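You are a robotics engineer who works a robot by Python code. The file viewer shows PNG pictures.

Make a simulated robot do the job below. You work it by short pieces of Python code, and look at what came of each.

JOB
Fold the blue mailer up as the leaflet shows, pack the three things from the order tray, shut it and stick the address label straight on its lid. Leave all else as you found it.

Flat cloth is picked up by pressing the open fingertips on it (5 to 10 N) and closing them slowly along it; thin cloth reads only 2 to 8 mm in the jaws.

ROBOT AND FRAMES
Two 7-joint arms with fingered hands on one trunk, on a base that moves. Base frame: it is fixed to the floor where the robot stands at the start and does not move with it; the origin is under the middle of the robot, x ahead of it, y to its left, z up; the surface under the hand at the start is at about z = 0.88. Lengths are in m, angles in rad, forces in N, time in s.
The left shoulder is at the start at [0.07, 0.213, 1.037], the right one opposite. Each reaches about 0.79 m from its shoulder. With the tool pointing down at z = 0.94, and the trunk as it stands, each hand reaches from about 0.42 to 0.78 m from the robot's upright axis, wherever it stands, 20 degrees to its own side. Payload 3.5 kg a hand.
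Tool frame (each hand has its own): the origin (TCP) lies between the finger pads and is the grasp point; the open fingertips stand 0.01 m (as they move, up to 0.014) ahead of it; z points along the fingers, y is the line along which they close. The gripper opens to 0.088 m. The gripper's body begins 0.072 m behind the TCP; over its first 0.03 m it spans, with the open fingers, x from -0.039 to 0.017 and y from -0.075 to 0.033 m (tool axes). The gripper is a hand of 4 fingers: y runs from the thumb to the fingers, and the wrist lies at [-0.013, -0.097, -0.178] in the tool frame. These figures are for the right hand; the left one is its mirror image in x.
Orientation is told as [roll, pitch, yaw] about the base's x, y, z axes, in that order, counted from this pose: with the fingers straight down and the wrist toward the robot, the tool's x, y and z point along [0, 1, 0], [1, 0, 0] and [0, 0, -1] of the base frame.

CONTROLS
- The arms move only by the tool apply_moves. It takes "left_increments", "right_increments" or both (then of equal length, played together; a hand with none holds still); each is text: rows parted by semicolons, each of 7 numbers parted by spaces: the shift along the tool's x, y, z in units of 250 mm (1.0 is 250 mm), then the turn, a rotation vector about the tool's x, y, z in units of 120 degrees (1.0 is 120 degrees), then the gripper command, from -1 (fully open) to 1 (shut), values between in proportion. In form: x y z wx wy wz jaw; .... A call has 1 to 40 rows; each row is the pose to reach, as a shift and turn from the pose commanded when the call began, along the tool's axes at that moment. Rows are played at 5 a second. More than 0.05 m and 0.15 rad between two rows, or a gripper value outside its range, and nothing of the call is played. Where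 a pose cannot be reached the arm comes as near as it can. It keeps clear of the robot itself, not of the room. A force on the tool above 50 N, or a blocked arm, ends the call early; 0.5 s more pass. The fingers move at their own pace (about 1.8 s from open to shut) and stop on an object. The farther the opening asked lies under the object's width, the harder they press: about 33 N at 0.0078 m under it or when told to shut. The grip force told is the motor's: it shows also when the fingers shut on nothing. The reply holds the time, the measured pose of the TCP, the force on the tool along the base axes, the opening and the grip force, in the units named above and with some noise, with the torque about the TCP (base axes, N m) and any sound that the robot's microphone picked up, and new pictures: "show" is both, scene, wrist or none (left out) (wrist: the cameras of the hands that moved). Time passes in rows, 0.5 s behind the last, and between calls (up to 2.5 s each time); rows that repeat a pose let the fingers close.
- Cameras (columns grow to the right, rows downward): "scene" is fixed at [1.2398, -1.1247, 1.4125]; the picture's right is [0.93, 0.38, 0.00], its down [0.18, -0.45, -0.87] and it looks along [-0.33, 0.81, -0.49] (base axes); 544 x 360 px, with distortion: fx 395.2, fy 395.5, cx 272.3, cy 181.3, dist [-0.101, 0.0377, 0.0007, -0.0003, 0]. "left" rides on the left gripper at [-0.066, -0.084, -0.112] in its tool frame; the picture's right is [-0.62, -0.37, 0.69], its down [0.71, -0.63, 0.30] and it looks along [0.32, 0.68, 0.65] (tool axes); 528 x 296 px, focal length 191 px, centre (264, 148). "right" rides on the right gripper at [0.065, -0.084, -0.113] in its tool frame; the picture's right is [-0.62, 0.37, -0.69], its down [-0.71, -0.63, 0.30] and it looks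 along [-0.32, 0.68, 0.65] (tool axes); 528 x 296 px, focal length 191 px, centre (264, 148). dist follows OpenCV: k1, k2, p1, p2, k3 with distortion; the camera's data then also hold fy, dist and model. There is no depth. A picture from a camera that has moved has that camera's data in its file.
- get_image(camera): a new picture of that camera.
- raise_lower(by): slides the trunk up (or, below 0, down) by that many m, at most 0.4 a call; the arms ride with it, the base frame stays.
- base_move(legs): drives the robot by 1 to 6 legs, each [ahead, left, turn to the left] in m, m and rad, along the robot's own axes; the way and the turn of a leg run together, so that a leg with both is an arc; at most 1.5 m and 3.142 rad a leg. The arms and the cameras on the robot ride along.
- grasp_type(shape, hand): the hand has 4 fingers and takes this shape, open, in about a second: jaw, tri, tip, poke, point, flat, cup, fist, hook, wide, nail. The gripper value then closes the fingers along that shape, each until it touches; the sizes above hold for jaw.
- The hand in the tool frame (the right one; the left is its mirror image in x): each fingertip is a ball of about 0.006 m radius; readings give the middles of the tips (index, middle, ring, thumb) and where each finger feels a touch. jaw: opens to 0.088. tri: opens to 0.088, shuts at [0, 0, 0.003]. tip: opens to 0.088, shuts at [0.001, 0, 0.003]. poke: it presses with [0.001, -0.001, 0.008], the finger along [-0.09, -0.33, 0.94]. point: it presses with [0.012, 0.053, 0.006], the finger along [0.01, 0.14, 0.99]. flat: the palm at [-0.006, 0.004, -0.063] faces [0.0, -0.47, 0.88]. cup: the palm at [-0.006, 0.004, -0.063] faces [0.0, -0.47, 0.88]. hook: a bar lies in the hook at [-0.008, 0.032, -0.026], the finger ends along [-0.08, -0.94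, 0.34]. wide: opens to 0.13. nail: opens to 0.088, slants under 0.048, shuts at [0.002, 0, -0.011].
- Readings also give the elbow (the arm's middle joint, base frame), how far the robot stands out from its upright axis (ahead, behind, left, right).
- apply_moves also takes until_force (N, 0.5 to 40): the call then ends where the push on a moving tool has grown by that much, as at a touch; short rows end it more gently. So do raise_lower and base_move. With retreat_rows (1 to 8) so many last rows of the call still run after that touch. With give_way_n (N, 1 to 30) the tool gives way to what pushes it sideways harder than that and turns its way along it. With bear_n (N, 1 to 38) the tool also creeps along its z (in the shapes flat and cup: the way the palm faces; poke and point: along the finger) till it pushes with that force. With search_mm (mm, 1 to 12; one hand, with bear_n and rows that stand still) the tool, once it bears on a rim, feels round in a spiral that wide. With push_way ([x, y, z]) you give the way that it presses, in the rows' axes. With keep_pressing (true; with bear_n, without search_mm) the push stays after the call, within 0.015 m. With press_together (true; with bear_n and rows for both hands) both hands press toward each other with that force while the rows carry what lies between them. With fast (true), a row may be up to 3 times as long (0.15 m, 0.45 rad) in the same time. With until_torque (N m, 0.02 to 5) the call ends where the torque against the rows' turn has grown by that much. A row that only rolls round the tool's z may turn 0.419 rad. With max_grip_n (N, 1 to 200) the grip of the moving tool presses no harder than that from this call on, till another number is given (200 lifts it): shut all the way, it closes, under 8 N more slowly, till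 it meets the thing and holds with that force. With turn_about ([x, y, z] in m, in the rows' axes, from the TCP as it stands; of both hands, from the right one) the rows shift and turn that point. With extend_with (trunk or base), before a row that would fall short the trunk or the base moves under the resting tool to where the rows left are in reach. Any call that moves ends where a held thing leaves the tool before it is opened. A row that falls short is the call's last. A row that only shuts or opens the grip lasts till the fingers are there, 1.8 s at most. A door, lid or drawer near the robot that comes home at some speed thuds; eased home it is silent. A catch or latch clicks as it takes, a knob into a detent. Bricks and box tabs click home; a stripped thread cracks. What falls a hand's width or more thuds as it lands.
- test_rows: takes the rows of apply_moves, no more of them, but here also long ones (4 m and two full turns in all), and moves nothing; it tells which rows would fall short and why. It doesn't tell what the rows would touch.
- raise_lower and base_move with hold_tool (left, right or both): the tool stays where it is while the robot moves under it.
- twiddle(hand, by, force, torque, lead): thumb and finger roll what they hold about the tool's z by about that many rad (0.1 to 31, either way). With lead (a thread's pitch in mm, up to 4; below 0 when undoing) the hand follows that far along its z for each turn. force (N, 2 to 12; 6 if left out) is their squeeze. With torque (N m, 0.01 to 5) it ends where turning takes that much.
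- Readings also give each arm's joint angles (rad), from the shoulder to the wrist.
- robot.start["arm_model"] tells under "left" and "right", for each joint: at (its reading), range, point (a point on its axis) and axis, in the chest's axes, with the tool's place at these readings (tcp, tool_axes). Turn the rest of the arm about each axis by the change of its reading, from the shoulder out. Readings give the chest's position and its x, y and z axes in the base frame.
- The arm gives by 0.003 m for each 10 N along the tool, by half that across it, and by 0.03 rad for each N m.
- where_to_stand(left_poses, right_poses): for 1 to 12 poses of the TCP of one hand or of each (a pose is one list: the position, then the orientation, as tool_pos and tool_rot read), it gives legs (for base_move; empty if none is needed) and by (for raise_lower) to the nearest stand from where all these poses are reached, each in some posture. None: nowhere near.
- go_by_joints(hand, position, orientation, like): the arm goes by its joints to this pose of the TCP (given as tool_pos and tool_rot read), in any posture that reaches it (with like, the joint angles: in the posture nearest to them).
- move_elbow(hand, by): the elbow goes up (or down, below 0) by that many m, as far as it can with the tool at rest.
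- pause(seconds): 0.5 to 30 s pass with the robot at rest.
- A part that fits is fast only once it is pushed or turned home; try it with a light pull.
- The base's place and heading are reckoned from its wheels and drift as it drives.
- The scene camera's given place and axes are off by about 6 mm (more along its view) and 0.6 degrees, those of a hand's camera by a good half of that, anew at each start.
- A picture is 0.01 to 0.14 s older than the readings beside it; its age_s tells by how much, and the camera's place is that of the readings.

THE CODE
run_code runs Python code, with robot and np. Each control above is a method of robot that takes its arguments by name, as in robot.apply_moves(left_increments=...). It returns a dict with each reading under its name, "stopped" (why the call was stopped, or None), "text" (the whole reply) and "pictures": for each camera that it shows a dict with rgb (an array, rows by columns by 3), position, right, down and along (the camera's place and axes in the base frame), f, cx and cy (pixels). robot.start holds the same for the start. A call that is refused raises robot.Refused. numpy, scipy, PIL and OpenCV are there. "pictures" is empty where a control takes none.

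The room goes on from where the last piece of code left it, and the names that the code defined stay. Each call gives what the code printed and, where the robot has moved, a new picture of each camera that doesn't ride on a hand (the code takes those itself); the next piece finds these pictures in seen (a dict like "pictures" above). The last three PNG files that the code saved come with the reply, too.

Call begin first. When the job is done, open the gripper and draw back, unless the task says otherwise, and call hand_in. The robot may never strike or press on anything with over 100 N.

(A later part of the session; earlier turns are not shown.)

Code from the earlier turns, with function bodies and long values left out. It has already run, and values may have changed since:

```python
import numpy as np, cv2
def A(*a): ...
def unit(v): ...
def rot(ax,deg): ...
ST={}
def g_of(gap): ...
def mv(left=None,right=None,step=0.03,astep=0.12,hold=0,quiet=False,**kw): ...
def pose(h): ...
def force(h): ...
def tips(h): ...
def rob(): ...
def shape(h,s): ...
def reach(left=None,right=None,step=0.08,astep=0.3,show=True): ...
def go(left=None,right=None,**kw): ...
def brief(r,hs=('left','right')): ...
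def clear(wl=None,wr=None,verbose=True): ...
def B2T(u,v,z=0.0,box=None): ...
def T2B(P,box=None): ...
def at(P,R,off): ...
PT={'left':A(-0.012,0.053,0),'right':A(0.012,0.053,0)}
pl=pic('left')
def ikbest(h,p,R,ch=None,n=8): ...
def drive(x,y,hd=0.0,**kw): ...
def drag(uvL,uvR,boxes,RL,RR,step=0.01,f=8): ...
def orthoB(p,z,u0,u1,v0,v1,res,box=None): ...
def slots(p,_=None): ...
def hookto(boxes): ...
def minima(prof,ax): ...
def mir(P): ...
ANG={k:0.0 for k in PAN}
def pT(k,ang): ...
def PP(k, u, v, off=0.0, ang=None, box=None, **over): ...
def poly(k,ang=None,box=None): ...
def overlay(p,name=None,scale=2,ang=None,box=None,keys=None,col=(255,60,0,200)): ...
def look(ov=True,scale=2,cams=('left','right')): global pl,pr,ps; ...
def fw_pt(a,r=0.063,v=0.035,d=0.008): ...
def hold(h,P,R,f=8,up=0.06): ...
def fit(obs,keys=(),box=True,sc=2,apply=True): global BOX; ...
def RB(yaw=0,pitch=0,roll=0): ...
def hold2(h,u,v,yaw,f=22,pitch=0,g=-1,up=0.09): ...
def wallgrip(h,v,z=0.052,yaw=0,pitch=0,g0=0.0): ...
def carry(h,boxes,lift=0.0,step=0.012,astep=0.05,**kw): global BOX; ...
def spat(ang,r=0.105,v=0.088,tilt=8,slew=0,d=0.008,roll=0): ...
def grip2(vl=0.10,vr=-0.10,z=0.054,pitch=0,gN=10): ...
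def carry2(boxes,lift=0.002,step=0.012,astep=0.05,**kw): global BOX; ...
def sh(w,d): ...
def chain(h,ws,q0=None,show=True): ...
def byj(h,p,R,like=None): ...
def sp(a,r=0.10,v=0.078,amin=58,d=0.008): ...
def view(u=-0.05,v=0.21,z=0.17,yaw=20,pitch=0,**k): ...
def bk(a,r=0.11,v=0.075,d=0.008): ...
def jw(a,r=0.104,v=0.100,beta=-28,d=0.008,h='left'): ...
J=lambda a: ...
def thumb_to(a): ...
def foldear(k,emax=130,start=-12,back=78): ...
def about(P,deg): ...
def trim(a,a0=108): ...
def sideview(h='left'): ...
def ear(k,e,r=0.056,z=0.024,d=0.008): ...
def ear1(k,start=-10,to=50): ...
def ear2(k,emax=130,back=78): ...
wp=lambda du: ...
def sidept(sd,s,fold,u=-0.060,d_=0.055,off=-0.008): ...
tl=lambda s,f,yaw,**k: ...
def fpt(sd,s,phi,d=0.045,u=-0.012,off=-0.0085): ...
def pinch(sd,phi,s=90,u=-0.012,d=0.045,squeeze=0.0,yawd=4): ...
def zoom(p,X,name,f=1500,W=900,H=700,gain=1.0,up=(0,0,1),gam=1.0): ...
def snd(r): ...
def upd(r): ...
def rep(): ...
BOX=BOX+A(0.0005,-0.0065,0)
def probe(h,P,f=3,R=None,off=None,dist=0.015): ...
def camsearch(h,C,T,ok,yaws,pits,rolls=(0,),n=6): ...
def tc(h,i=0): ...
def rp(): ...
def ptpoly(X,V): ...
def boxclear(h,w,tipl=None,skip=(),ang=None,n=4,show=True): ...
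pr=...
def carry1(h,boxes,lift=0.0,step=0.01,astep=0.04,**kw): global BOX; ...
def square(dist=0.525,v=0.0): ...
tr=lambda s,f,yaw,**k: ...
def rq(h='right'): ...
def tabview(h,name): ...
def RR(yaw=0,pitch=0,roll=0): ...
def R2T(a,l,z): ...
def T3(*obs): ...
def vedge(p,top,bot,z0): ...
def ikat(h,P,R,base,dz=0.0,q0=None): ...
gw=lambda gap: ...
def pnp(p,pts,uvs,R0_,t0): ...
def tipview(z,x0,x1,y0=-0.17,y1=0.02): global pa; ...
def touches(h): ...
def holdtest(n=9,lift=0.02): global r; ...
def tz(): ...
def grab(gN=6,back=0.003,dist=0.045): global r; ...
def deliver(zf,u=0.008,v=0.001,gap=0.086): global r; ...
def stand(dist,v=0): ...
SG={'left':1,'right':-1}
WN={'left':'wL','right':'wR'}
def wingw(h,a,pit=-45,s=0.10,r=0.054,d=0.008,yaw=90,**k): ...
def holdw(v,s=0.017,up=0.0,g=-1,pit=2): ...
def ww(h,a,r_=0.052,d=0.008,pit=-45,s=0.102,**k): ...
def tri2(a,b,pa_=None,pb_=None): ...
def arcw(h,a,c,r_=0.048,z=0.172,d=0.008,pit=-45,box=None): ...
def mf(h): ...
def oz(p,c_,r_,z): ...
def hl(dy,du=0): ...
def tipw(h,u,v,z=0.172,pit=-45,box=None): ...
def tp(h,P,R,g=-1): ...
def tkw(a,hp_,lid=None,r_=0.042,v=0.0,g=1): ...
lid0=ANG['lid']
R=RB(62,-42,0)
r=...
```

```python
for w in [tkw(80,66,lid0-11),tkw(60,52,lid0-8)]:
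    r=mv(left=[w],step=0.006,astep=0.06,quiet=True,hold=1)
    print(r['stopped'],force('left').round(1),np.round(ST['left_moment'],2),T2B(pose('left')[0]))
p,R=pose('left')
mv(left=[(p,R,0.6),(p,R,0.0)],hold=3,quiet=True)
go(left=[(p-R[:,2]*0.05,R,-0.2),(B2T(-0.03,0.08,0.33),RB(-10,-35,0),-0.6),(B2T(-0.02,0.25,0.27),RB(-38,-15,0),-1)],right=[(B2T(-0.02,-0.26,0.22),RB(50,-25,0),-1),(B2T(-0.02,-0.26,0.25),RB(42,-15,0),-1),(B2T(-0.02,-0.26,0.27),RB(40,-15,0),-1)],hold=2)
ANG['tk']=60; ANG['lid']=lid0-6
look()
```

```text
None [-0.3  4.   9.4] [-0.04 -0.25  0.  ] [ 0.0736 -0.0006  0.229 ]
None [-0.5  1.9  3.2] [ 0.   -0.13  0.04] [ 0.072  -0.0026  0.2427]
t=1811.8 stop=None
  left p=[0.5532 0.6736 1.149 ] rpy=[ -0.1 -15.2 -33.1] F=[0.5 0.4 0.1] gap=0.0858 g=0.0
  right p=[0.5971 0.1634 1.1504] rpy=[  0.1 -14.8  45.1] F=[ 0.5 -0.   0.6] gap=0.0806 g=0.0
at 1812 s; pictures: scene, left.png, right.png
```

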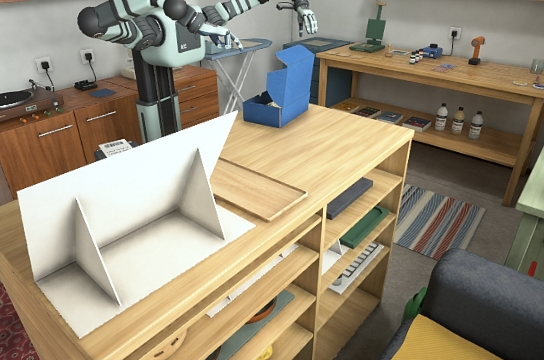

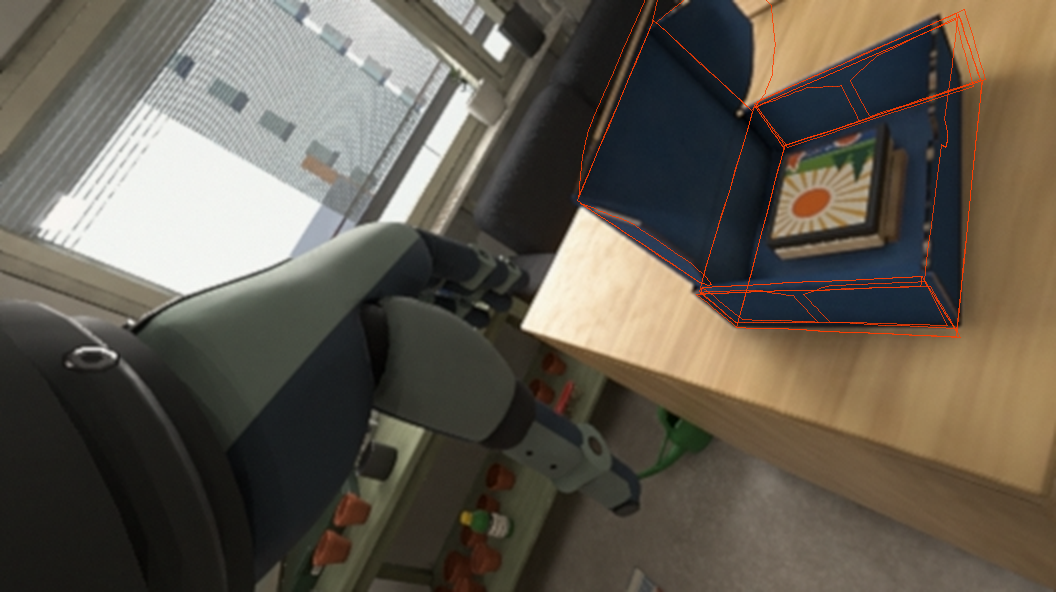

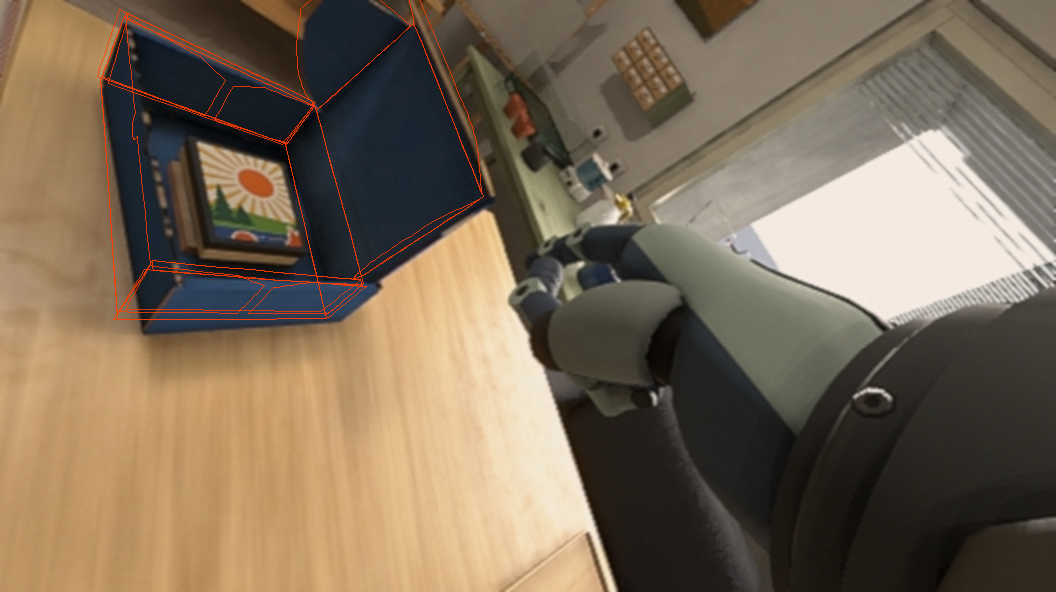

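```python
obs=[(pl,'floor',0.077,0.119,735,326),(pl,'floor',-0.077,0.119,957,326),(pl,'B',0.149,0.114,694,291),(pl,'lid',0.296,0.106,579,200),(pl,'wL',0.269,0.171,640,224),(pl,'B',0.149,-0.114,738,113),(pl,'sR',-0.077,-0.191,938,15),
(pr,'floor',-0.077,-0.119,144,333),(pr,'floor',0.077,-0.119,343,320),(pr,'lid',0.296,-0.106,493,203),(pr,'wR',0.269,-0.171,445,233),(pr,'B',0.149,-0.114,381,286),(pr,'B',0.149,0.114,316,108),(pl,'tk',0.358,0.096,596,141)]
fit(obs,keys=('lid','wL','wR','B','tk'))
overlay(pl,'left.png');overlay(pr,'right.png')
print(T2B(A(rob()[0],rob()[1],0.881)),rob())
def sq(h,a,ph,s=0.108,r_=0.036,d=0.0075,yaw=80,pit=-40):
    # fingertip on the outer face of a wing; ph = lid angle from upright
    sg=SG[h]
    P=PP(WN[h],0.149+s,sg*(0.106+r_),-d,**{WN[h]:a,'lid':ph+90-ANG['B']})
    R=RB(-sg*yaw,pit,0)
    return (P-R@PT[h],R,-1)
ph0=ANG['lid']+ANG['B']-90; print(ph0)
for dist in (0.48,0.52,0.56):
  for dz in (0.04,0.1,0.16):
    b=stand(dist); out=[]
    for yaw in (65,80):
        out.append(max(ikat('left',*sq('left',a,ph,yaw=yaw)[:2],b,dz)[1] for a,ph in ((60,ph0),(95,55))))
    print(dist,dz,np.round(out,3))
for a,ph in ((60,ph0),(95,0),(95,30),(95,55)):
    w=sq('left',a,ph); print(T2B(w[0]+w[1]@PT['left']))
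    boxclear('right',sq('right',a,ph),ang=dict(ANG,wL=a,wR=a,lid=ph),skip=())
```

```text
box [0.6051 0.4184 8.2409] {'lid': np.float64(-6.1), 'wL': np.float64(64.8), 'wR': np.float64(60.5), 'B': np.float64(88.2), 'tk': np.float64(66.7)} res [ 0.   0.5  0.3 -0.4  0.3 -0.5 -2.   0.5 -0.4 -0.2  0.3 -0.1 -0.7 -0.4  0.3 -0.3 -1.2  0.1  0.3 -1.2 -0.7  0.4 -0.6 -0.3  1.9  0.   0.2 -0.6]
[-0.5609  0.0259  0.    ] [0.0463 0.3637 7.6316]
-7.886565865595173
0.48 0.04 [0. 0.]
0.48 0.1 [0. 0.]
0.48 0.16 [0. 0.]
0.52 0.04 [0. 0.]
0.52 0.1 [0. 0.]
0.52 0.16 [0. 0.]
0.56 0.04 [0. 0.]
0.56 0.1 [0. 0.]
0.56 0.16 [0. 0.]
[0.0669 0.1305 0.1837]
right ik 0.000 [(0.002, 'f0b', 'wR'), (0.018, 'f0a', 'wR'), (0.026, 'th2', 'wR'), (0.033, 'f0b', 'lid')]
[0.0427 0.1103 0.181 ]
right ik 0.000 [(0.003, 'f0b', 'wR'), (0.023, 'f0a', 'wR'), (0.032, 'f0b', 'lid'), (0.037, 'f1a', 'wR')]
[-0.0064  0.1103  0.1482]
right ik 0.000 [(0.003, 'f0b', 'wR'), (0.022, 'f0a', 'wR'), (0.033, 'f0a', 'lid'), (0.033, 'f0b', 'lid')]
[-0.0302  0.1103  0.105 ]
right ik 0.000 [(0.004, 'f0b', 'wR'), (0.019, 'f0b', 'iR'), (0.019, 'f0b', 'rR'), (0.019, 'f0b', 'sR')]
at 1812 s; pictures: left.png, right.png
```

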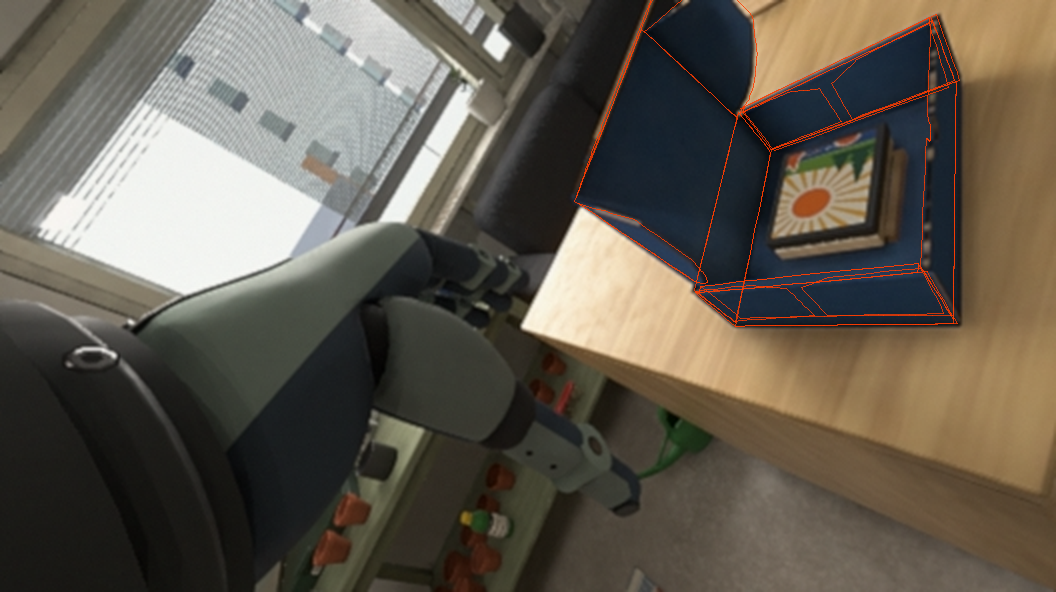

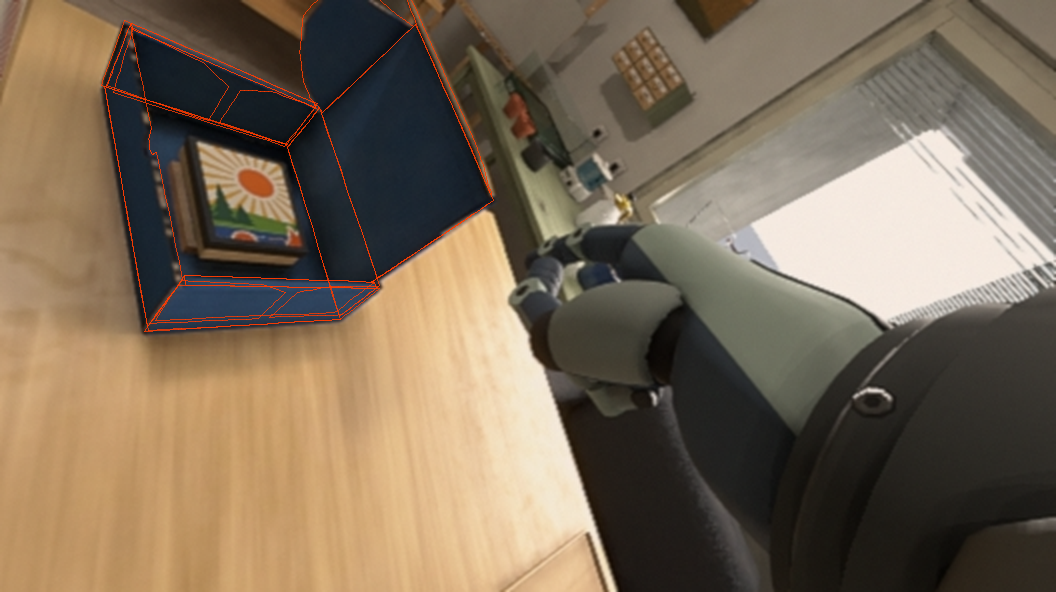

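```python
shape('left','point')
K=dict(s=0.112,r_=0.029,yaw=75,pit=-40)
def both(a,ph,aR=None,dv=0.0,**k):
    kk=dict(K,**k)
    l=sq('left',a,ph,**kk); r_=sq('right',a if aR is None else aR,ph,**kk)
    o=B2T(0,dv)-B2T(0,0)
    return (l[0]+o,l[1],-1),(r_[0]+o,r_[1],-1)
l0,r0=both(63,ph0,d=0.05); l1,r1=both(64,ph0,aR=60,d=0.015)
clear(*both(97,68)); boxclear('left',l0); boxclear('left',l1); boxclear('right',r1)
ml=tp('left',B2T(0.03,0.22,0.23),RB(-60,-30,0)); mr=tp('right',B2T(0.03,-0.22,0.23),RB(60,-30,0))
go(left=[ml,l0],right=[mr,r0],quiet=True)
go(left=[l1],right=[r1],quiet=True,until_force=4)
def rep(tag=''):
    s=''
    for h in ('left','right'):
        t=touches(h); f=force(h); Rb_=rot((0,0,1),np.radians(BOX[2])) if False else None
        s+=' | %s F=%s tip=%s t=%s'%(h[0],f.round(1),T2B(tips(h)[0]).round(4),T2B(A(*t[0])).round(4) if t and t[0] else None)
    print(tag,r['stopped'],s)
for a in (70,84,97):
    l,r_=both(a,ph0)
    r=mv(left=[l],right=[r_],step=0.003,quiet=True,hold=1); rep(a)
ANG['wL']=ANG['wR']=97
look()
```

```text
left ik err 0.0000 q [ 1.39  0.96  1.24  1.51 -0.12 -0.69 -1.87] lowest 0.046 th1
right ik err 0.0000 q [ 1.33  1.01  1.35  1.41 -0.01 -0.86 -1.94] lowest 0.046 th1
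hand-hand [(np.float64(0.21), 'f0b', 'f0b'), (np.float64(0.231), 'f0b', 'f0a'), (np.float64(0.231), 'f0a', 'f0b')]
left ik 0.000 [(0.045, 'f0b', 'wL'), (0.052, 'f0b', 'lid'), (0.063, 'f0a', 'wL'), (0.066, 'f0b', 'tk')]
left ik 0.000 [(0.01, 'f0b', 'wL'), (0.027, 'f0a', 'wL'), (0.027, 'f0b', 'lid'), (0.032, 'th2', 'wL')]
right ik 0.000 [(0.011, 'f0b', 'wR'), (0.027, 'f0a', 'wR'), (0.027, 'f0b', 'lid'), (0.033, 'th2', 'wR')]
right hand would fall short: row 4 (row 4: the arm is stretched; short by 0.006 m and 0.017 rad; the last pose is in reach with the trunk moved by -0.1 m; with extend_with the robot looks for a place from which the rows are in reach)
Traceback (most recent call last):
  File "code245", line 11, in <module>
    go(left=[ml,l0],right=[mr,r0],quiet=True)
    ~~^^^^^^^^^^^^^^^^^^^^^^^^^^^^^^^^^^^^^^^
  File "code11", line 9, in go
    if not reach(left,right): raise Exception('not in reach')
                              ^^^^^^^^^^^^^^^^^^^^^^^^^^^^^^^
Exception: not in reach
at 1813 s; pictures: scene
```

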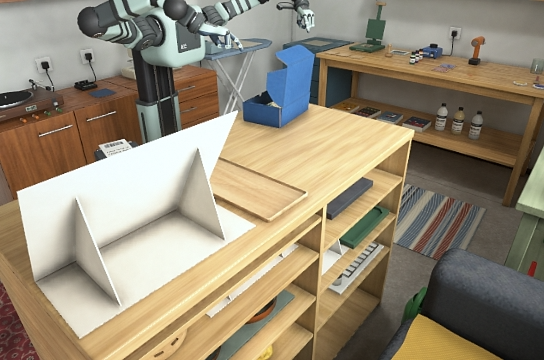

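```python
r=robot.raise_lower(by=-0.08,hold_tool='both'); upd(r); brief(r)
K['yaw']=70
l0,r0=both(63,ph0,d=0.04); l1,r1=both(64,ph0,aR=60,d=0.015)
go(left=[ml,l0],right=[mr,r0],quiet=True)
go(left=[l1],right=[r1],quiet=True,until_force=4)
def rep(tag=''):
    s=''
    for h in ('left','right'):
        t=touches(h); f=force(h)
        s+=' | %s F=%s tip=%s t=%s'%(h[0],f.round(1),T2B(tips(h)[0]).round(4),T2B(A(*t[0])).round(4) if t and t[0] else None)
    print(tag,r['stopped'],s)
for a in (70,84,97):
    l,r_=both(a,ph0)
    r=mv(left=[l],right=[r_],step=0.003,quiet=True,hold=1); rep(a)
ANG['wL']=ANG['wR']=97
look()
```

```text
t=1815.2 stop=None
  left p=[0.5536 0.6747 1.1488] rpy=[ -0.1 -15.2 -33. ] F=[ 0.1 -0.2 -0.7] gap=0.0806 g=0.0
  right p=[0.5983 0.1632 1.1497] rpy=[  0.  -14.9  45.1] F=[-0.2  0.4  0.1] gap=0.0806 g=0.1
70 None  | l F=[-0.3  0.1  0.6] tip=[0.0709 0.1251 0.1806] t=[0.0695 0.1172 0.1797] | r F=[0.2 0.1 1.2] tip=[ 0.0723 -0.1272  0.1832] t=[ 0.0707 -0.12    0.1837]
84 None  | l F=[ 0.2  3.2 -1.4] tip=[0.0653 0.1178 0.1825] t=[0.0638 0.1096 0.1818] | r F=[-0.1 -2.4  0.9] tip=[ 0.0665 -0.1178  0.1825] t=[ 0.0642 -0.1112  0.1823]
97 None  | l F=[-0.1  3.7 -1.6] tip=[0.0655 0.1128 0.1842] t=[0.0631 0.1065 0.184 ] | r F=[ 0.5 -3.6 -0.7] tip=[ 0.0655 -0.1153  0.1824] t=[ 0.0646 -0.1074  0.1822]
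at 1824 s; pictures: scene, left.png, right.png
```

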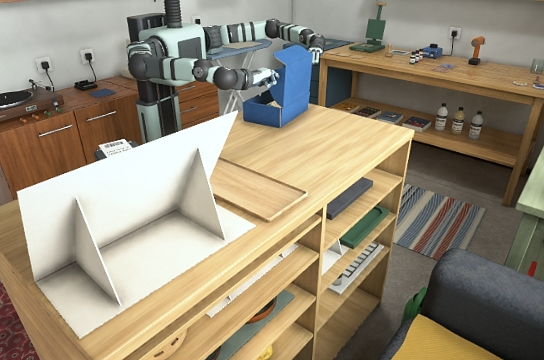

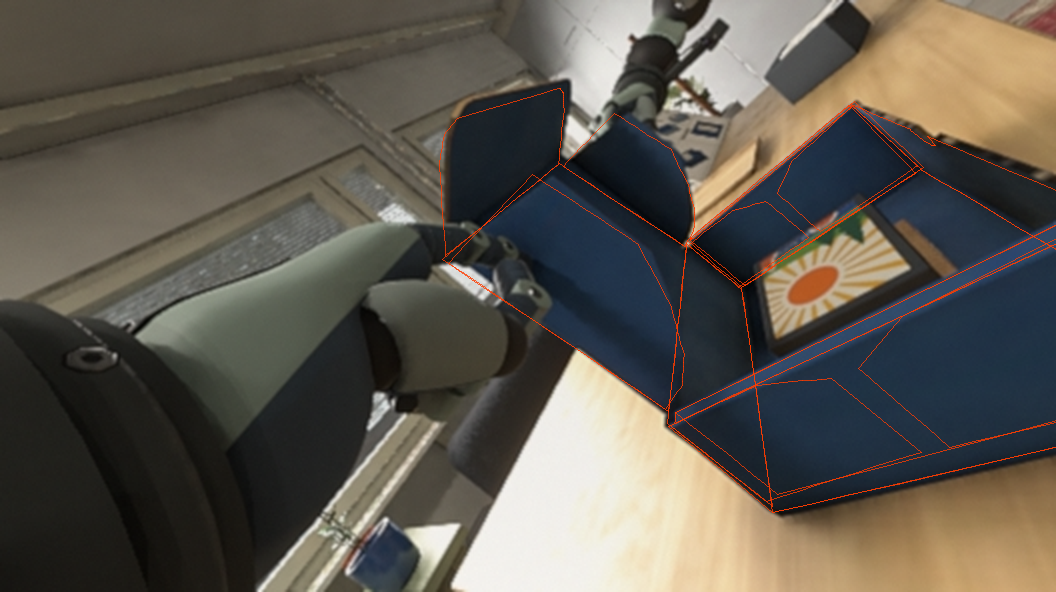

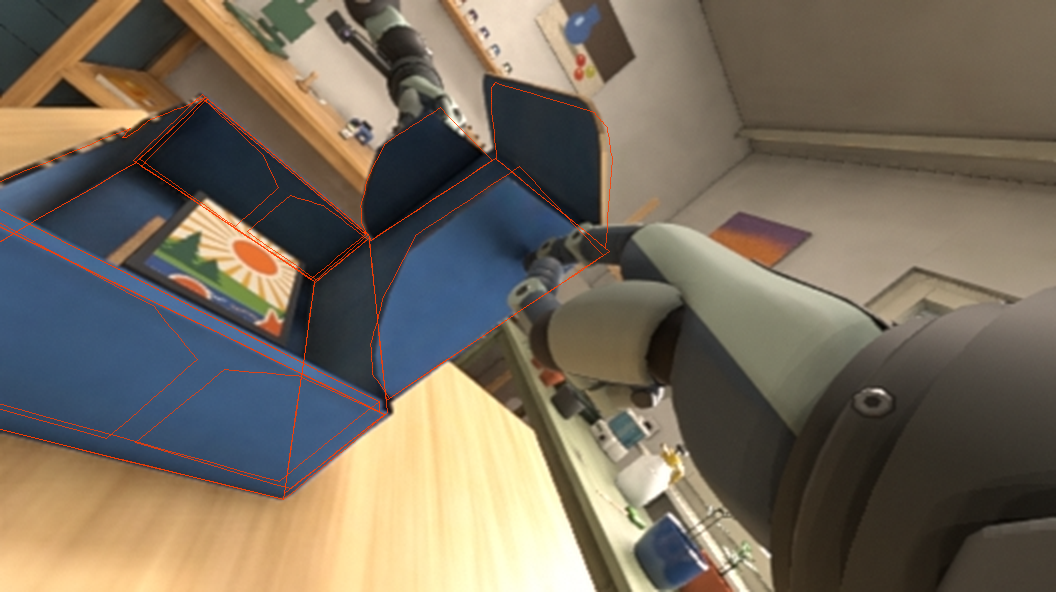

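```python
print(T2B(tri2((527,180),(436,110))[0]),T2B(tri2((615,115),(510,178))[0]))
l,r_=both(103,ph0)
r=mv(left=[l],right=[r_],step=0.003,quiet=True,hold=2); rep(103)
for ph in (5,15,25):
    l,r_=both(103,ph)
    r=mv(left=[l],right=[r_],step=0.005,quiet=True,hold=1); rep(ph)
ANG['lid']=25+90-ANG['B']
look()
```

```text
[0.0326 0.1045 0.2034] [ 0.0329 -0.0974  0.2014]
103 None  | l F=[-0.1  3.5 -0.4] tip=[0.0657 0.1098 0.1846] t=[0.0671 0.1045 0.1848] | r F=[ 0.8 -3.3 -0.6] tip=[ 0.0652 -0.1088  0.1829] t=[ 0.0648 -0.101   0.1837]
5 None  | l F=[-0.1  0.4  0.1] tip=[0.0359 0.105  0.1763] t=[0.0347 0.0975 0.1755] | r F=[ 0.2 -0.9  0. ] tip=[ 0.0395 -0.1093  0.1777] t=[ 0.0386 -0.102   0.1765]
15 None  | l F=[0.1 1.1 0. ] tip=[0.0231 0.1089 0.1693] t=[0.0222 0.102  0.1681] | r F=[-0.4  0.1  0. ] tip=[ 0.0217 -0.1085  0.1705] t=[ 0.0202 -0.1009  0.171 ]
25 None  | l F=[ 0.5 -0.2 -0.4] tip=[0.0057 0.1097 0.1593] t=None | r F=[ 0.1 -0.1  0.1] tip=[ 0.0037 -0.1095  0.1554] t=None
at 1831 s; pictures: scene, left.png, right.png
```

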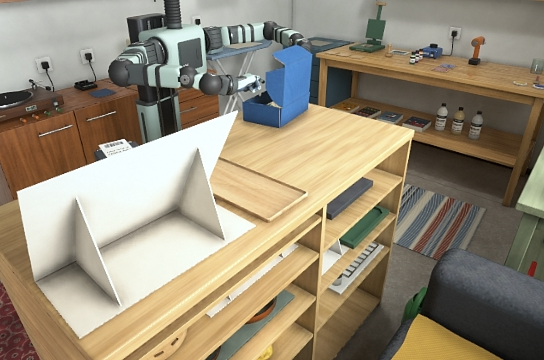

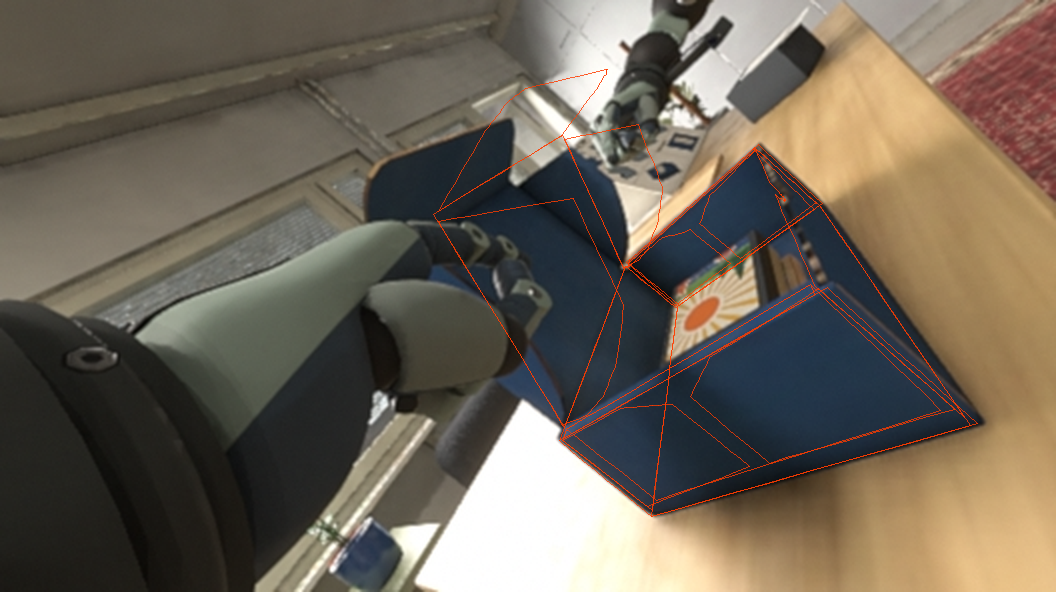

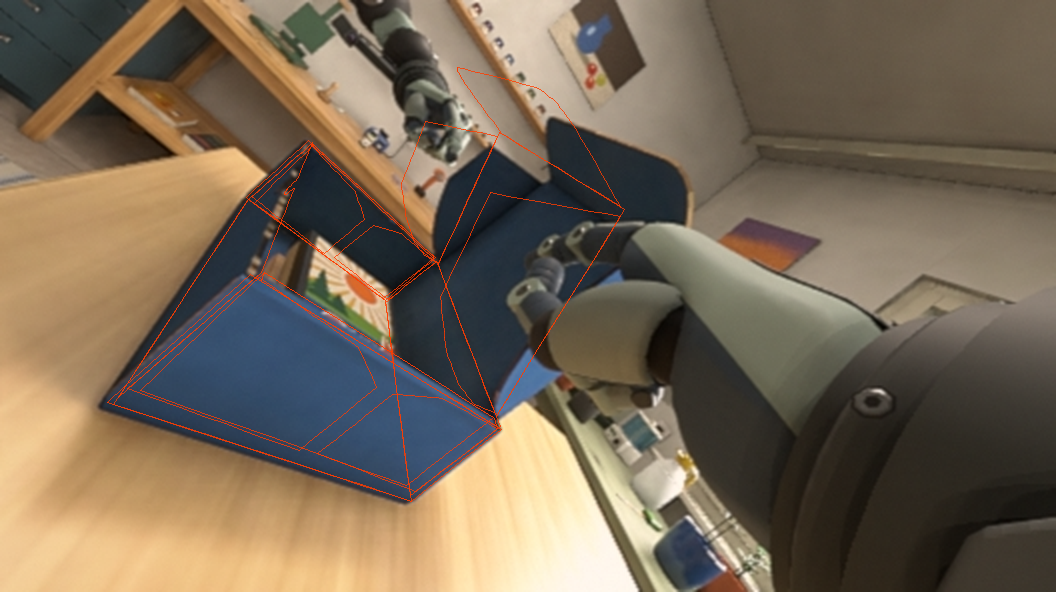

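```python
ANG['lid']=-6
def out(h,d):
    p,R=pose(h); return (p+B2T(*d)-B2T(0,0),R,-1)
go(left=[out('left',(-0.008,0.03,0)),out('left',(-0.008,0.09,0.01))],right=[out('right',(-0.008,-0.03,0)),out('right',(-0.008,-0.09,0.01))],quiet=True)
go(left=[(B2T(-0.02,0.25,0.25),RB(-38,-15,0),-1)],right=[(B2T(-0.02,-0.25,0.25),RB(38,-15,0),-1)],hold=2,quiet=True)
ANG['wL']=ANG['wR']=72
look()
```

```text
at 1834 s; pictures: scene, left.png, right.png
```

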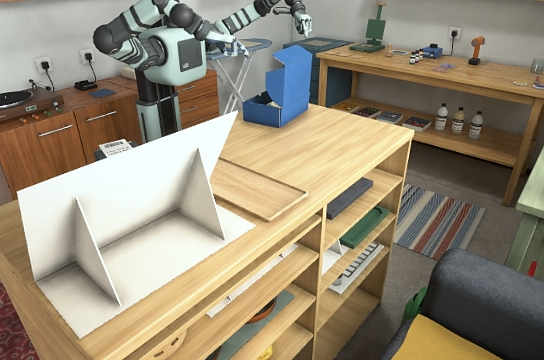

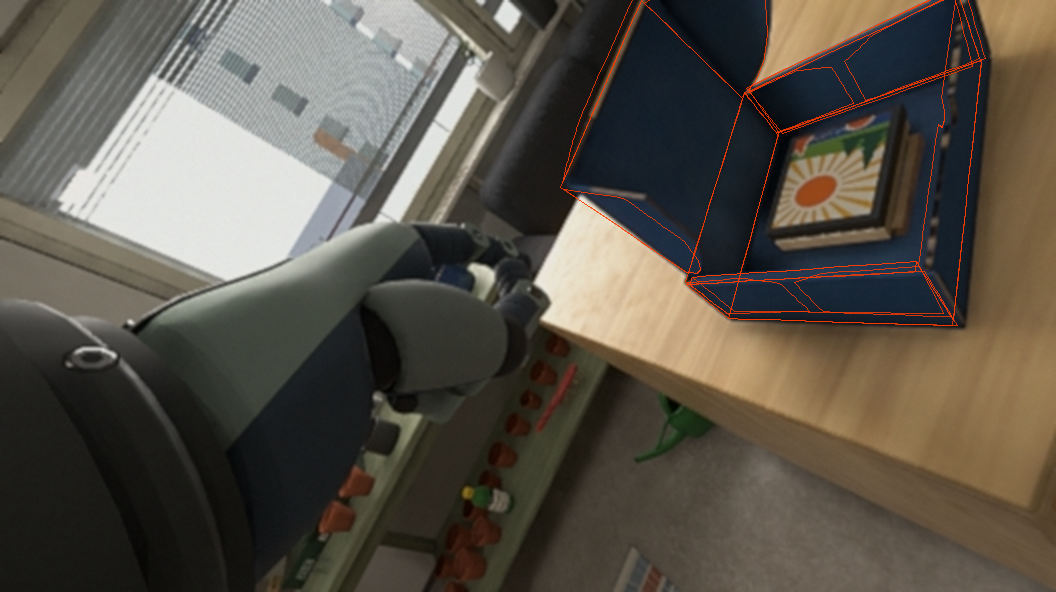

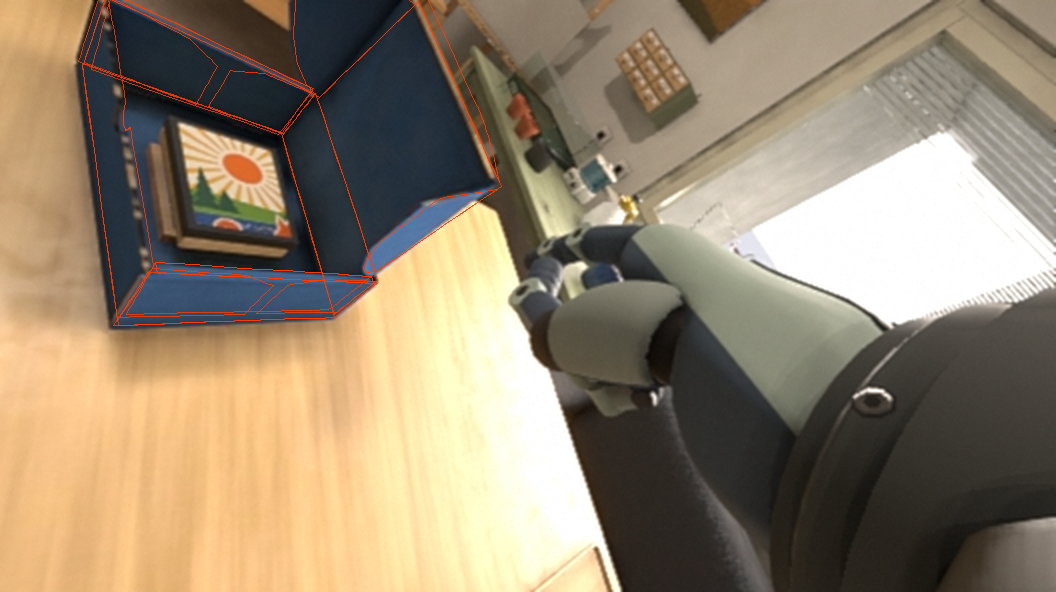

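```python
obs=[(pl,'floor',0.077,0.119,729,320),(pl,'floor',-0.077,0.119,963,326),(pl,'B',0.149,0.114,687,281),(pl,'lid',0.296,0.106,563,186),(pl,'wL',0.269,0.171,646,196),(pl,'B',0.149,-0.114,748,90),
(pr,'floor',-0.077,-0.119,113,326),(pr,'floor',0.077,-0.119,335,318),(pr,'lid',0.296,-0.106,498,186),(pr,'wR',0.269,-0.171,423,203),(pr,'B',0.149,-0.114,377,280),(pr,'B',0.149,0.114,315,93),(pl,'tk',0.358,0.096,592,118),(pr,'tk',0.358,-0.096,488,163)]
fit(obs,keys=('lid','wL','wR','B','tk'))
print(ST['left_fingertips'],ST['right_fingertips'])
overlay(pl,'left.png');overlay(pr,'right.png')
```

```text
box [0.6039 0.4173 8.537 ] {'lid': np.float64(-3.3), 'wL': np.float64(75.7), 'wR': np.float64(72.8), 'B': np.float64(87.9), 'tk': np.float64(67.0)} res [  0.7  -0.4  -0.5  -0.4   0.3  -0.2   1.5  -1.3  -1.8  -0.5  -1.6   1.   -0.2   1.5  -0.2   0.3  -0.5  -0.9   2.1  -0.6   0.    0.2  -0.2   0.   -0.7   0.1
  -6.7 -20.5]
[[-0.0107, 0.053, -0.0005], [0.0084, -0.0067, -0.0477], [0.0209, -0.0081, -0.0523], [-0.0149, 0.0262, -0.0217]] [[0.0115, 0.052, 0.0], [-0.0078, -0.0054, -0.0479], [-0.0212, -0.0095, -0.0524], [0.0147, 0.0257, -0.0237]]
at 1834 s; pictures: left.png, right.png
```

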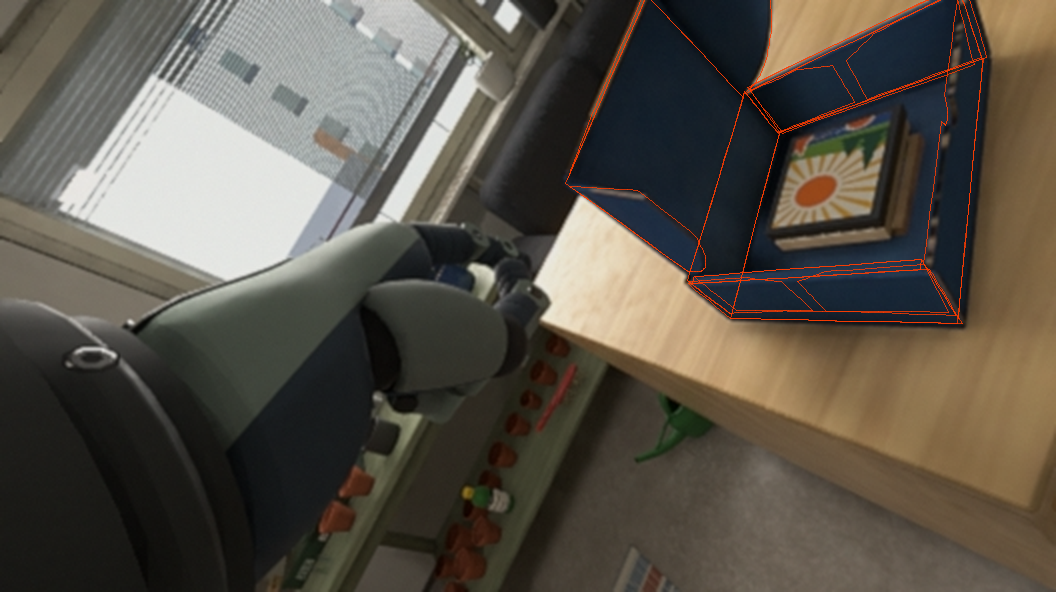

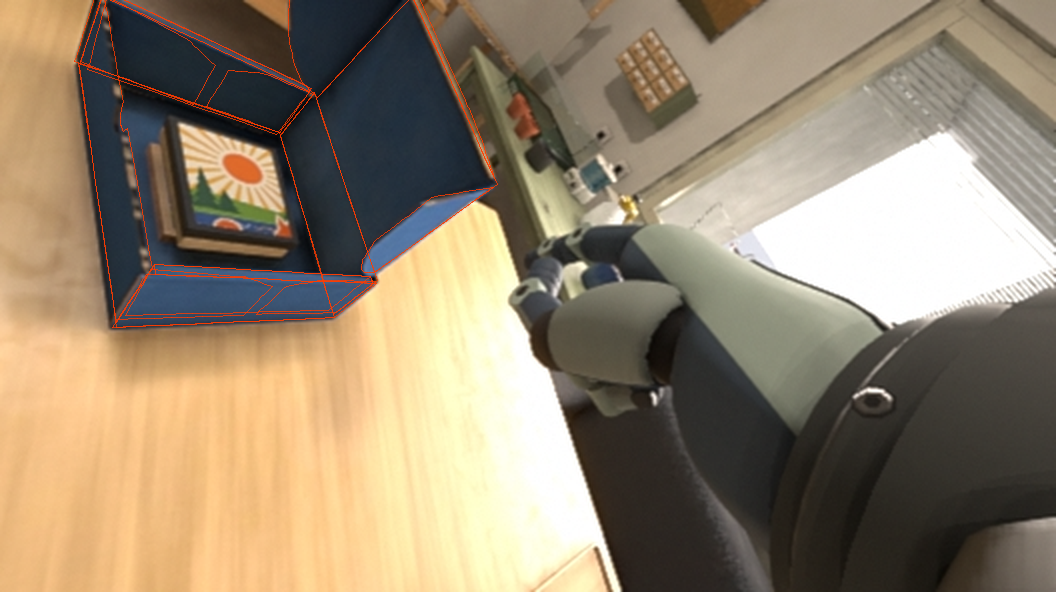

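```python
UB=lambda: unit(B2T(1,0)-B2T(0,0)); VB=lambda: unit(B2T(0,1)-B2T(0,0)); ZB=A(0,0,1)
def lidax(ph):
    p=np.radians(ph); return (-np.sin(p)*UB()+np.cos(p)*ZB, np.cos(p)*UB()+np.sin(p)*ZB)   # along, outer normal
GAPC=0.032
def corner(h,ph,vt=0.1115,s=0.112,tau=27,psi=0,phr=None,back=0.0,outw=0.0,gap=GAPC):
    sg=SG[h]; al,n=lidax(ph); al2,n2=lidax(ph if phr is None else phr); inw=-sg*VB()
    t=np.radians(tau); q=np.radians(psi)
    y=n2*np.cos(t)+inw*np.sin(t); z=inw*np.cos(t)-n2*np.sin(t)
    z=z*np.cos(q)-al2*np.sin(q); x=np.cross(y,z); R=np.c_[x,y,z]
    hd=gap/2+0.006
    th=A(0,-hd,0.003); fi=A(-sg*0.005*1.0,hd,0.003)
    H=PP('lid',0.149,0,lid=0)
    # finger ball 0.007 behind the lid plane, thumb centre at |v|=vt and s along the lid
    D=R@(fi-th)
    Pth=H+al*s+n*(0.0075+back-D@n)+sg*VB()*(vt+outw)
    return (Pth-R@th,R,g_of(gap))
print(g_of(GAPC))
ph0=ANG['lid']+ANG['B']-90
for dist in (0.47,0.51,0.56):
  for dz in (0.0,0.08,0.16):
    b=stand(dist); out_=[]
    for psi in (0,20):
        for ph in (ph0,30,62):
            out_.append(ikat('left',*corner('left',ph,psi=psi)[:2],b,dz)[1])
    print(dist,dz,np.round(out_,3))
w=corner('left',ph0); print(ikat('left',*w[:2],stand(0.5),0.08), ikat('left',*corner('left',62)[:2],stand(0.5),0.08),ST['left_joint angles'])
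```

```text
0.2727272727272727
0.47 0.0 [0. 0. 0. 0. 0. 0.]
0.47 0.08 [0. 0. 0. 0. 0. 0.]
0.47 0.16 [0. 0. 0. 0. 0. 0.]
0.51 0.0 [0. 0. 0. 0. 0. 0.]
0.51 0.08 [0. 0. 0. 0. 0. 0.]
0.51 0.16 [0. 0. 0. 0. 0. 0.]
0.56 0.0 [0. 0. 0. 0. 0. 0.]
0.56 0.08 [0. 0. 0. 0. 0. 0.]
0.56 0.16 [0. 0. 0. 0. 0. 0.]
(array([ 1.277 ,  0.7015,  2.1139,  1.1192,  0.7375, -0.9015, -0.5229]), np.float64(3.739624792704644e-06)) (array([ 1.1641,  1.0223,  1.6963,  1.6391, -0.1734, -0.9166, -1.2404]), np.float64(3.91906483668897e-06)) [2.327, 1.007, 1.351, 1.658, 1.009, -0.346, -1.318]
at 1834 s; pictures: none, as the robot has not moved
```

```python
shape('left','jaw'); shape('right','jaw')
g0=g_of(GAPC)
pre={h:corner(h,ph0,outw=0.06,back=0.012,psi=10) for h in SG}
near={h:corner(h,ph0,outw=0.014,back=0.010,psi=10) for h in SG}
mid={h:(B2T(0.02,SG[h]*0.23,0.22),RB(-SG[h]*45,-20,-SG[h]*35),g0) for h in SG}
for h in SG:
    print(h,[np.round(x,2) for x in (pre[h][1][:,2],mid[h][1][:,2],pre[h][1][:,1],mid[h][1][:,1])])
from scipy.spatial.transform import Rotation as Ro, Slerp
def slerp(R0,R1,t): return Slerp([0,1],Ro.from_matrix([R0,R1]))(t).as_matrix()
mid={h:(B2T(0.03,SG[h]*0.235,0.22),slerp(pose(h)[1],pre[h][1],0.6),g0) for h in SG}
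for ph in (30,62): clear(corner('left',ph,psi=10),corner('right',ph,psi=10))
print(reach(left=[mid['left'],pre['left'],near['left']]+[corner('left',p_,psi=10) for p_ in (ph0,20,40,62)],right=[mid['right'],pre['right'],near['right']]+[corner('right',p_,psi=10) for p_ in (ph0,20,40,62)]))
```

```text
left [array([-0.33, -0.94, -0.13]), array([-0.12, -0.63, -0.77]), array([ 0.94, -0.32, -0.08]), array([ 0.76, -0.56,  0.34])]
right [array([-0.59,  0.8 , -0.13]), array([-0.29,  0.57, -0.77]), array([ 0.81,  0.58, -0.08]), array([0.56, 0.76, 0.34])]
left ik err 0.0000 q [ 1.34  0.78  1.88  1.32  0.34 -0.78 -0.93] lowest 0.128 fore
right ik err 0.0000 q [ 1.32  0.77  2.02  1.15  0.63 -0.93 -1.14] lowest 0.128 fore
hand-hand [(np.float64(0.145), 'f0b', 'f0b'), (np.float64(0.147), 'f0b', 'f1b'), (np.float64(0.147), 'f1b', 'f0b')]
left ik err 0.0000 q [ 1.25  0.91  1.7   1.53 -0.09 -0.75 -1.34] lowest 0.073 fore0
right ik err 0.0000 q [ 1.14  0.93  1.92  1.42  0.14 -0.93 -1.46] lowest 0.073 fore0
hand-hand [(np.float64(0.145), 'f0b', 'f0b'), (np.float64(0.147), 'f0b', 'f1b'), (np.float64(0.147), 'f1b', 'f0b')]
right hand would fall short: row 5, 6 (row 5: the arm is stretched; short by 0.048 m and 0.262 rad; another posture of the arm reaches the last pose; with extend_with the robot looks for a place from which the rows are in reach)
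False
at 1837 s; pictures: scene
```

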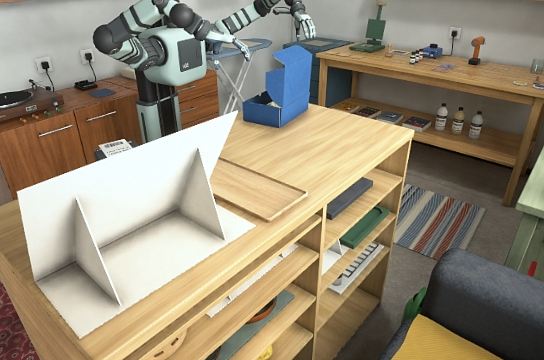

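```python
square(0.51)
go(left=[(B2T(-0.02,0.25,0.25),RB(-38,-15,0),g0)],right=[(B2T(-0.02,-0.25,0.25),RB(38,-15,0),g0)],hold=2,quiet=True)
look()
print(reach(left=[mid['left'],pre['left'],near['left']]+[corner('left',p_,psi=10) for p_ in (ph0,20,40,62)],right=[mid['right'],pre['right'],near['right']]+[corner('right',p_,psi=10) for p_ in (ph0,20,40,62)]))
print(ST['left_fingertips'],ST['right_fingertips'])
```

```text
[[0.04980827193999464, -0.02890105702888321, 0.0]]
None [0.0931 0.3418 7.4024]
True
[[-0.0053, 0.0196, 0.0029], [0.0085, 0.0221, 0.0027], [0.0232, 0.0223, 0.0003], [-0.0007, -0.0221, 0.0017]] [[0.0049, 0.0182, 0.0018], [-0.0102, 0.0217, 0.0037], [-0.0223, 0.0226, -0.0003], [0.0, -0.0179, 0.0023]]
at 1842 s; pictures: scene, left.png, right.png
```

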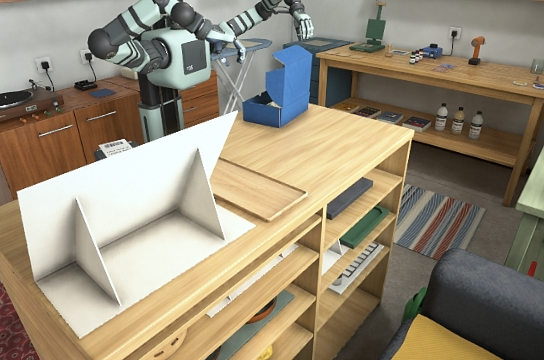

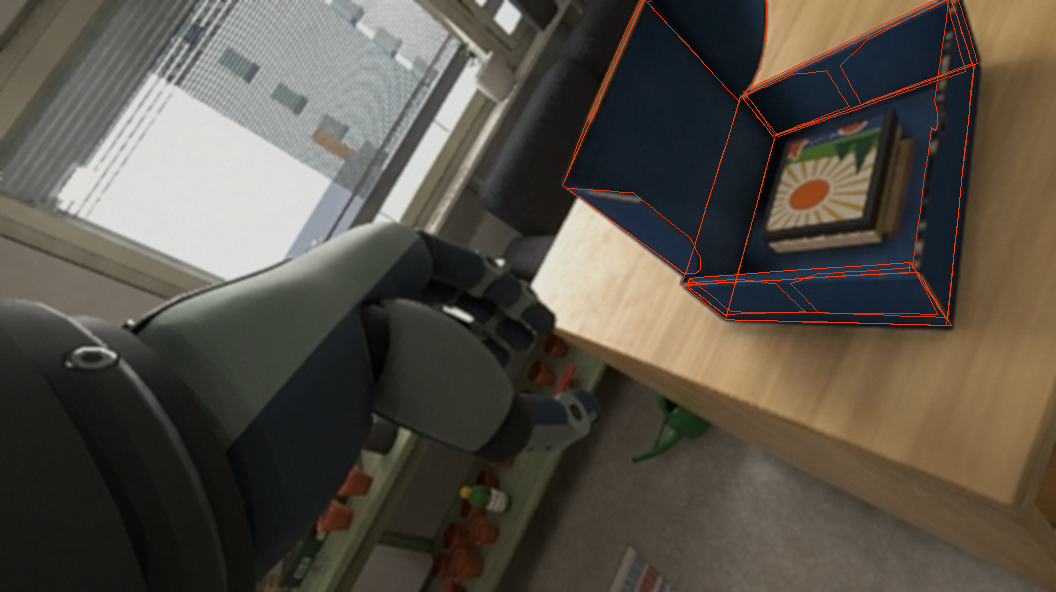

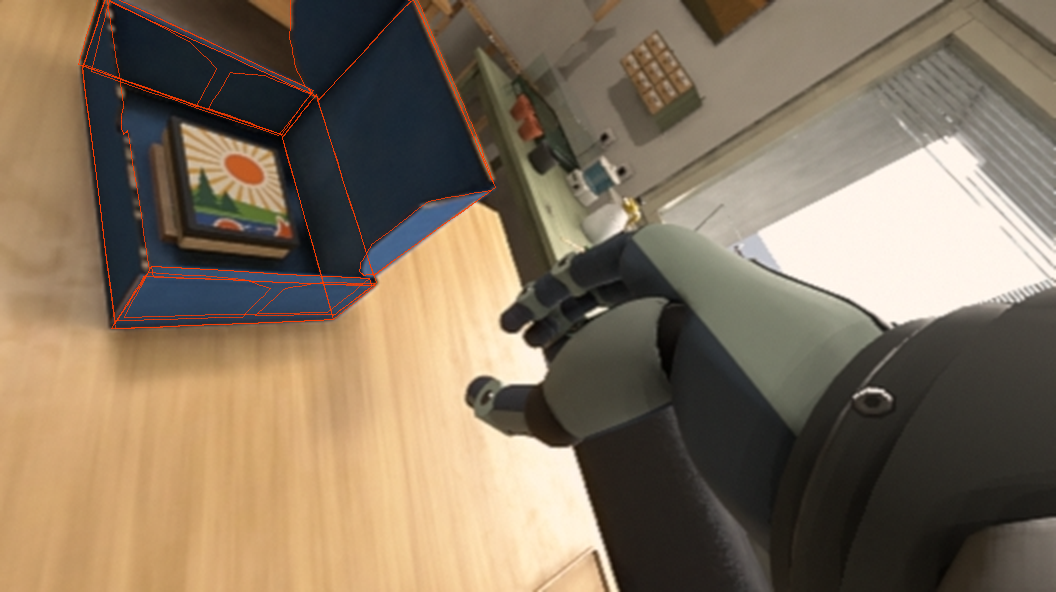

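```python
go(left=[mid['left'],pre['left']],right=[mid['right'],pre['right']],quiet=True)
r=go(left=[near['left']],right=[near['right']],quiet=True,until_force=4)
def rep(tag=''):
    s=''
    for h in ('left','right'):
        t=touches(h) or [None]*4; f=force(h); fb=A(f@UB(),f@VB(),f[2])
        s+='\n   %s F=%s '%(h[0],fb.round(1))+' '.join('%d:%s'%(i,T2B(A(*x)).round(4)) for i,x in enumerate(t) if x)
    print(tag,r['stopped'],s)
rep('near')
for vt in (0.118,0.111):
    r=mv(left=[corner('left',ph0,vt=vt,back=0.003,psi=10)],right=[corner('right',ph0,vt=vt,back=0.003,psi=10)],step=0.003,quiet=True,hold=1); rep(vt)
r=mv(left=[corner('left',6,vt=0.111,psi=10)],right=[corner('right',6,vt=0.111,psi=10)],step=0.004,quiet=True,hold=1); rep(6)
ANG['wL']=ANG['wR']=93; ANG['lid']=6+90-ANG['B']
look()
```

```text
near None 
   l F=[0.3 0.8 0.4] 
   r F=[ 0.3  0.  -0.1] 
0.118 None 
   l F=[ 0.6  1.4 -0.5] 3:[0.0565 0.1124 0.1892]
   r F=[-0.3  0.1 -0.5] 3:[ 0.0553 -0.1136  0.1882]
0.111 None 
   l F=[-0.1  0.4 -0.8] 3:[0.0613 0.1068 0.1871]
   r F=[ 0.  -2.1 -2.2] 3:[ 0.062  -0.1058  0.189 ]
6 None 
   l F=[1.  1.2 0.1] 3:[0.0341 0.1072 0.1829]
   r F=[ 0.6 -1.   1.1] 3:[ 0.036  -0.1067  0.1816]
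at 1853 s; pictures: scene, left.png, right.png
```

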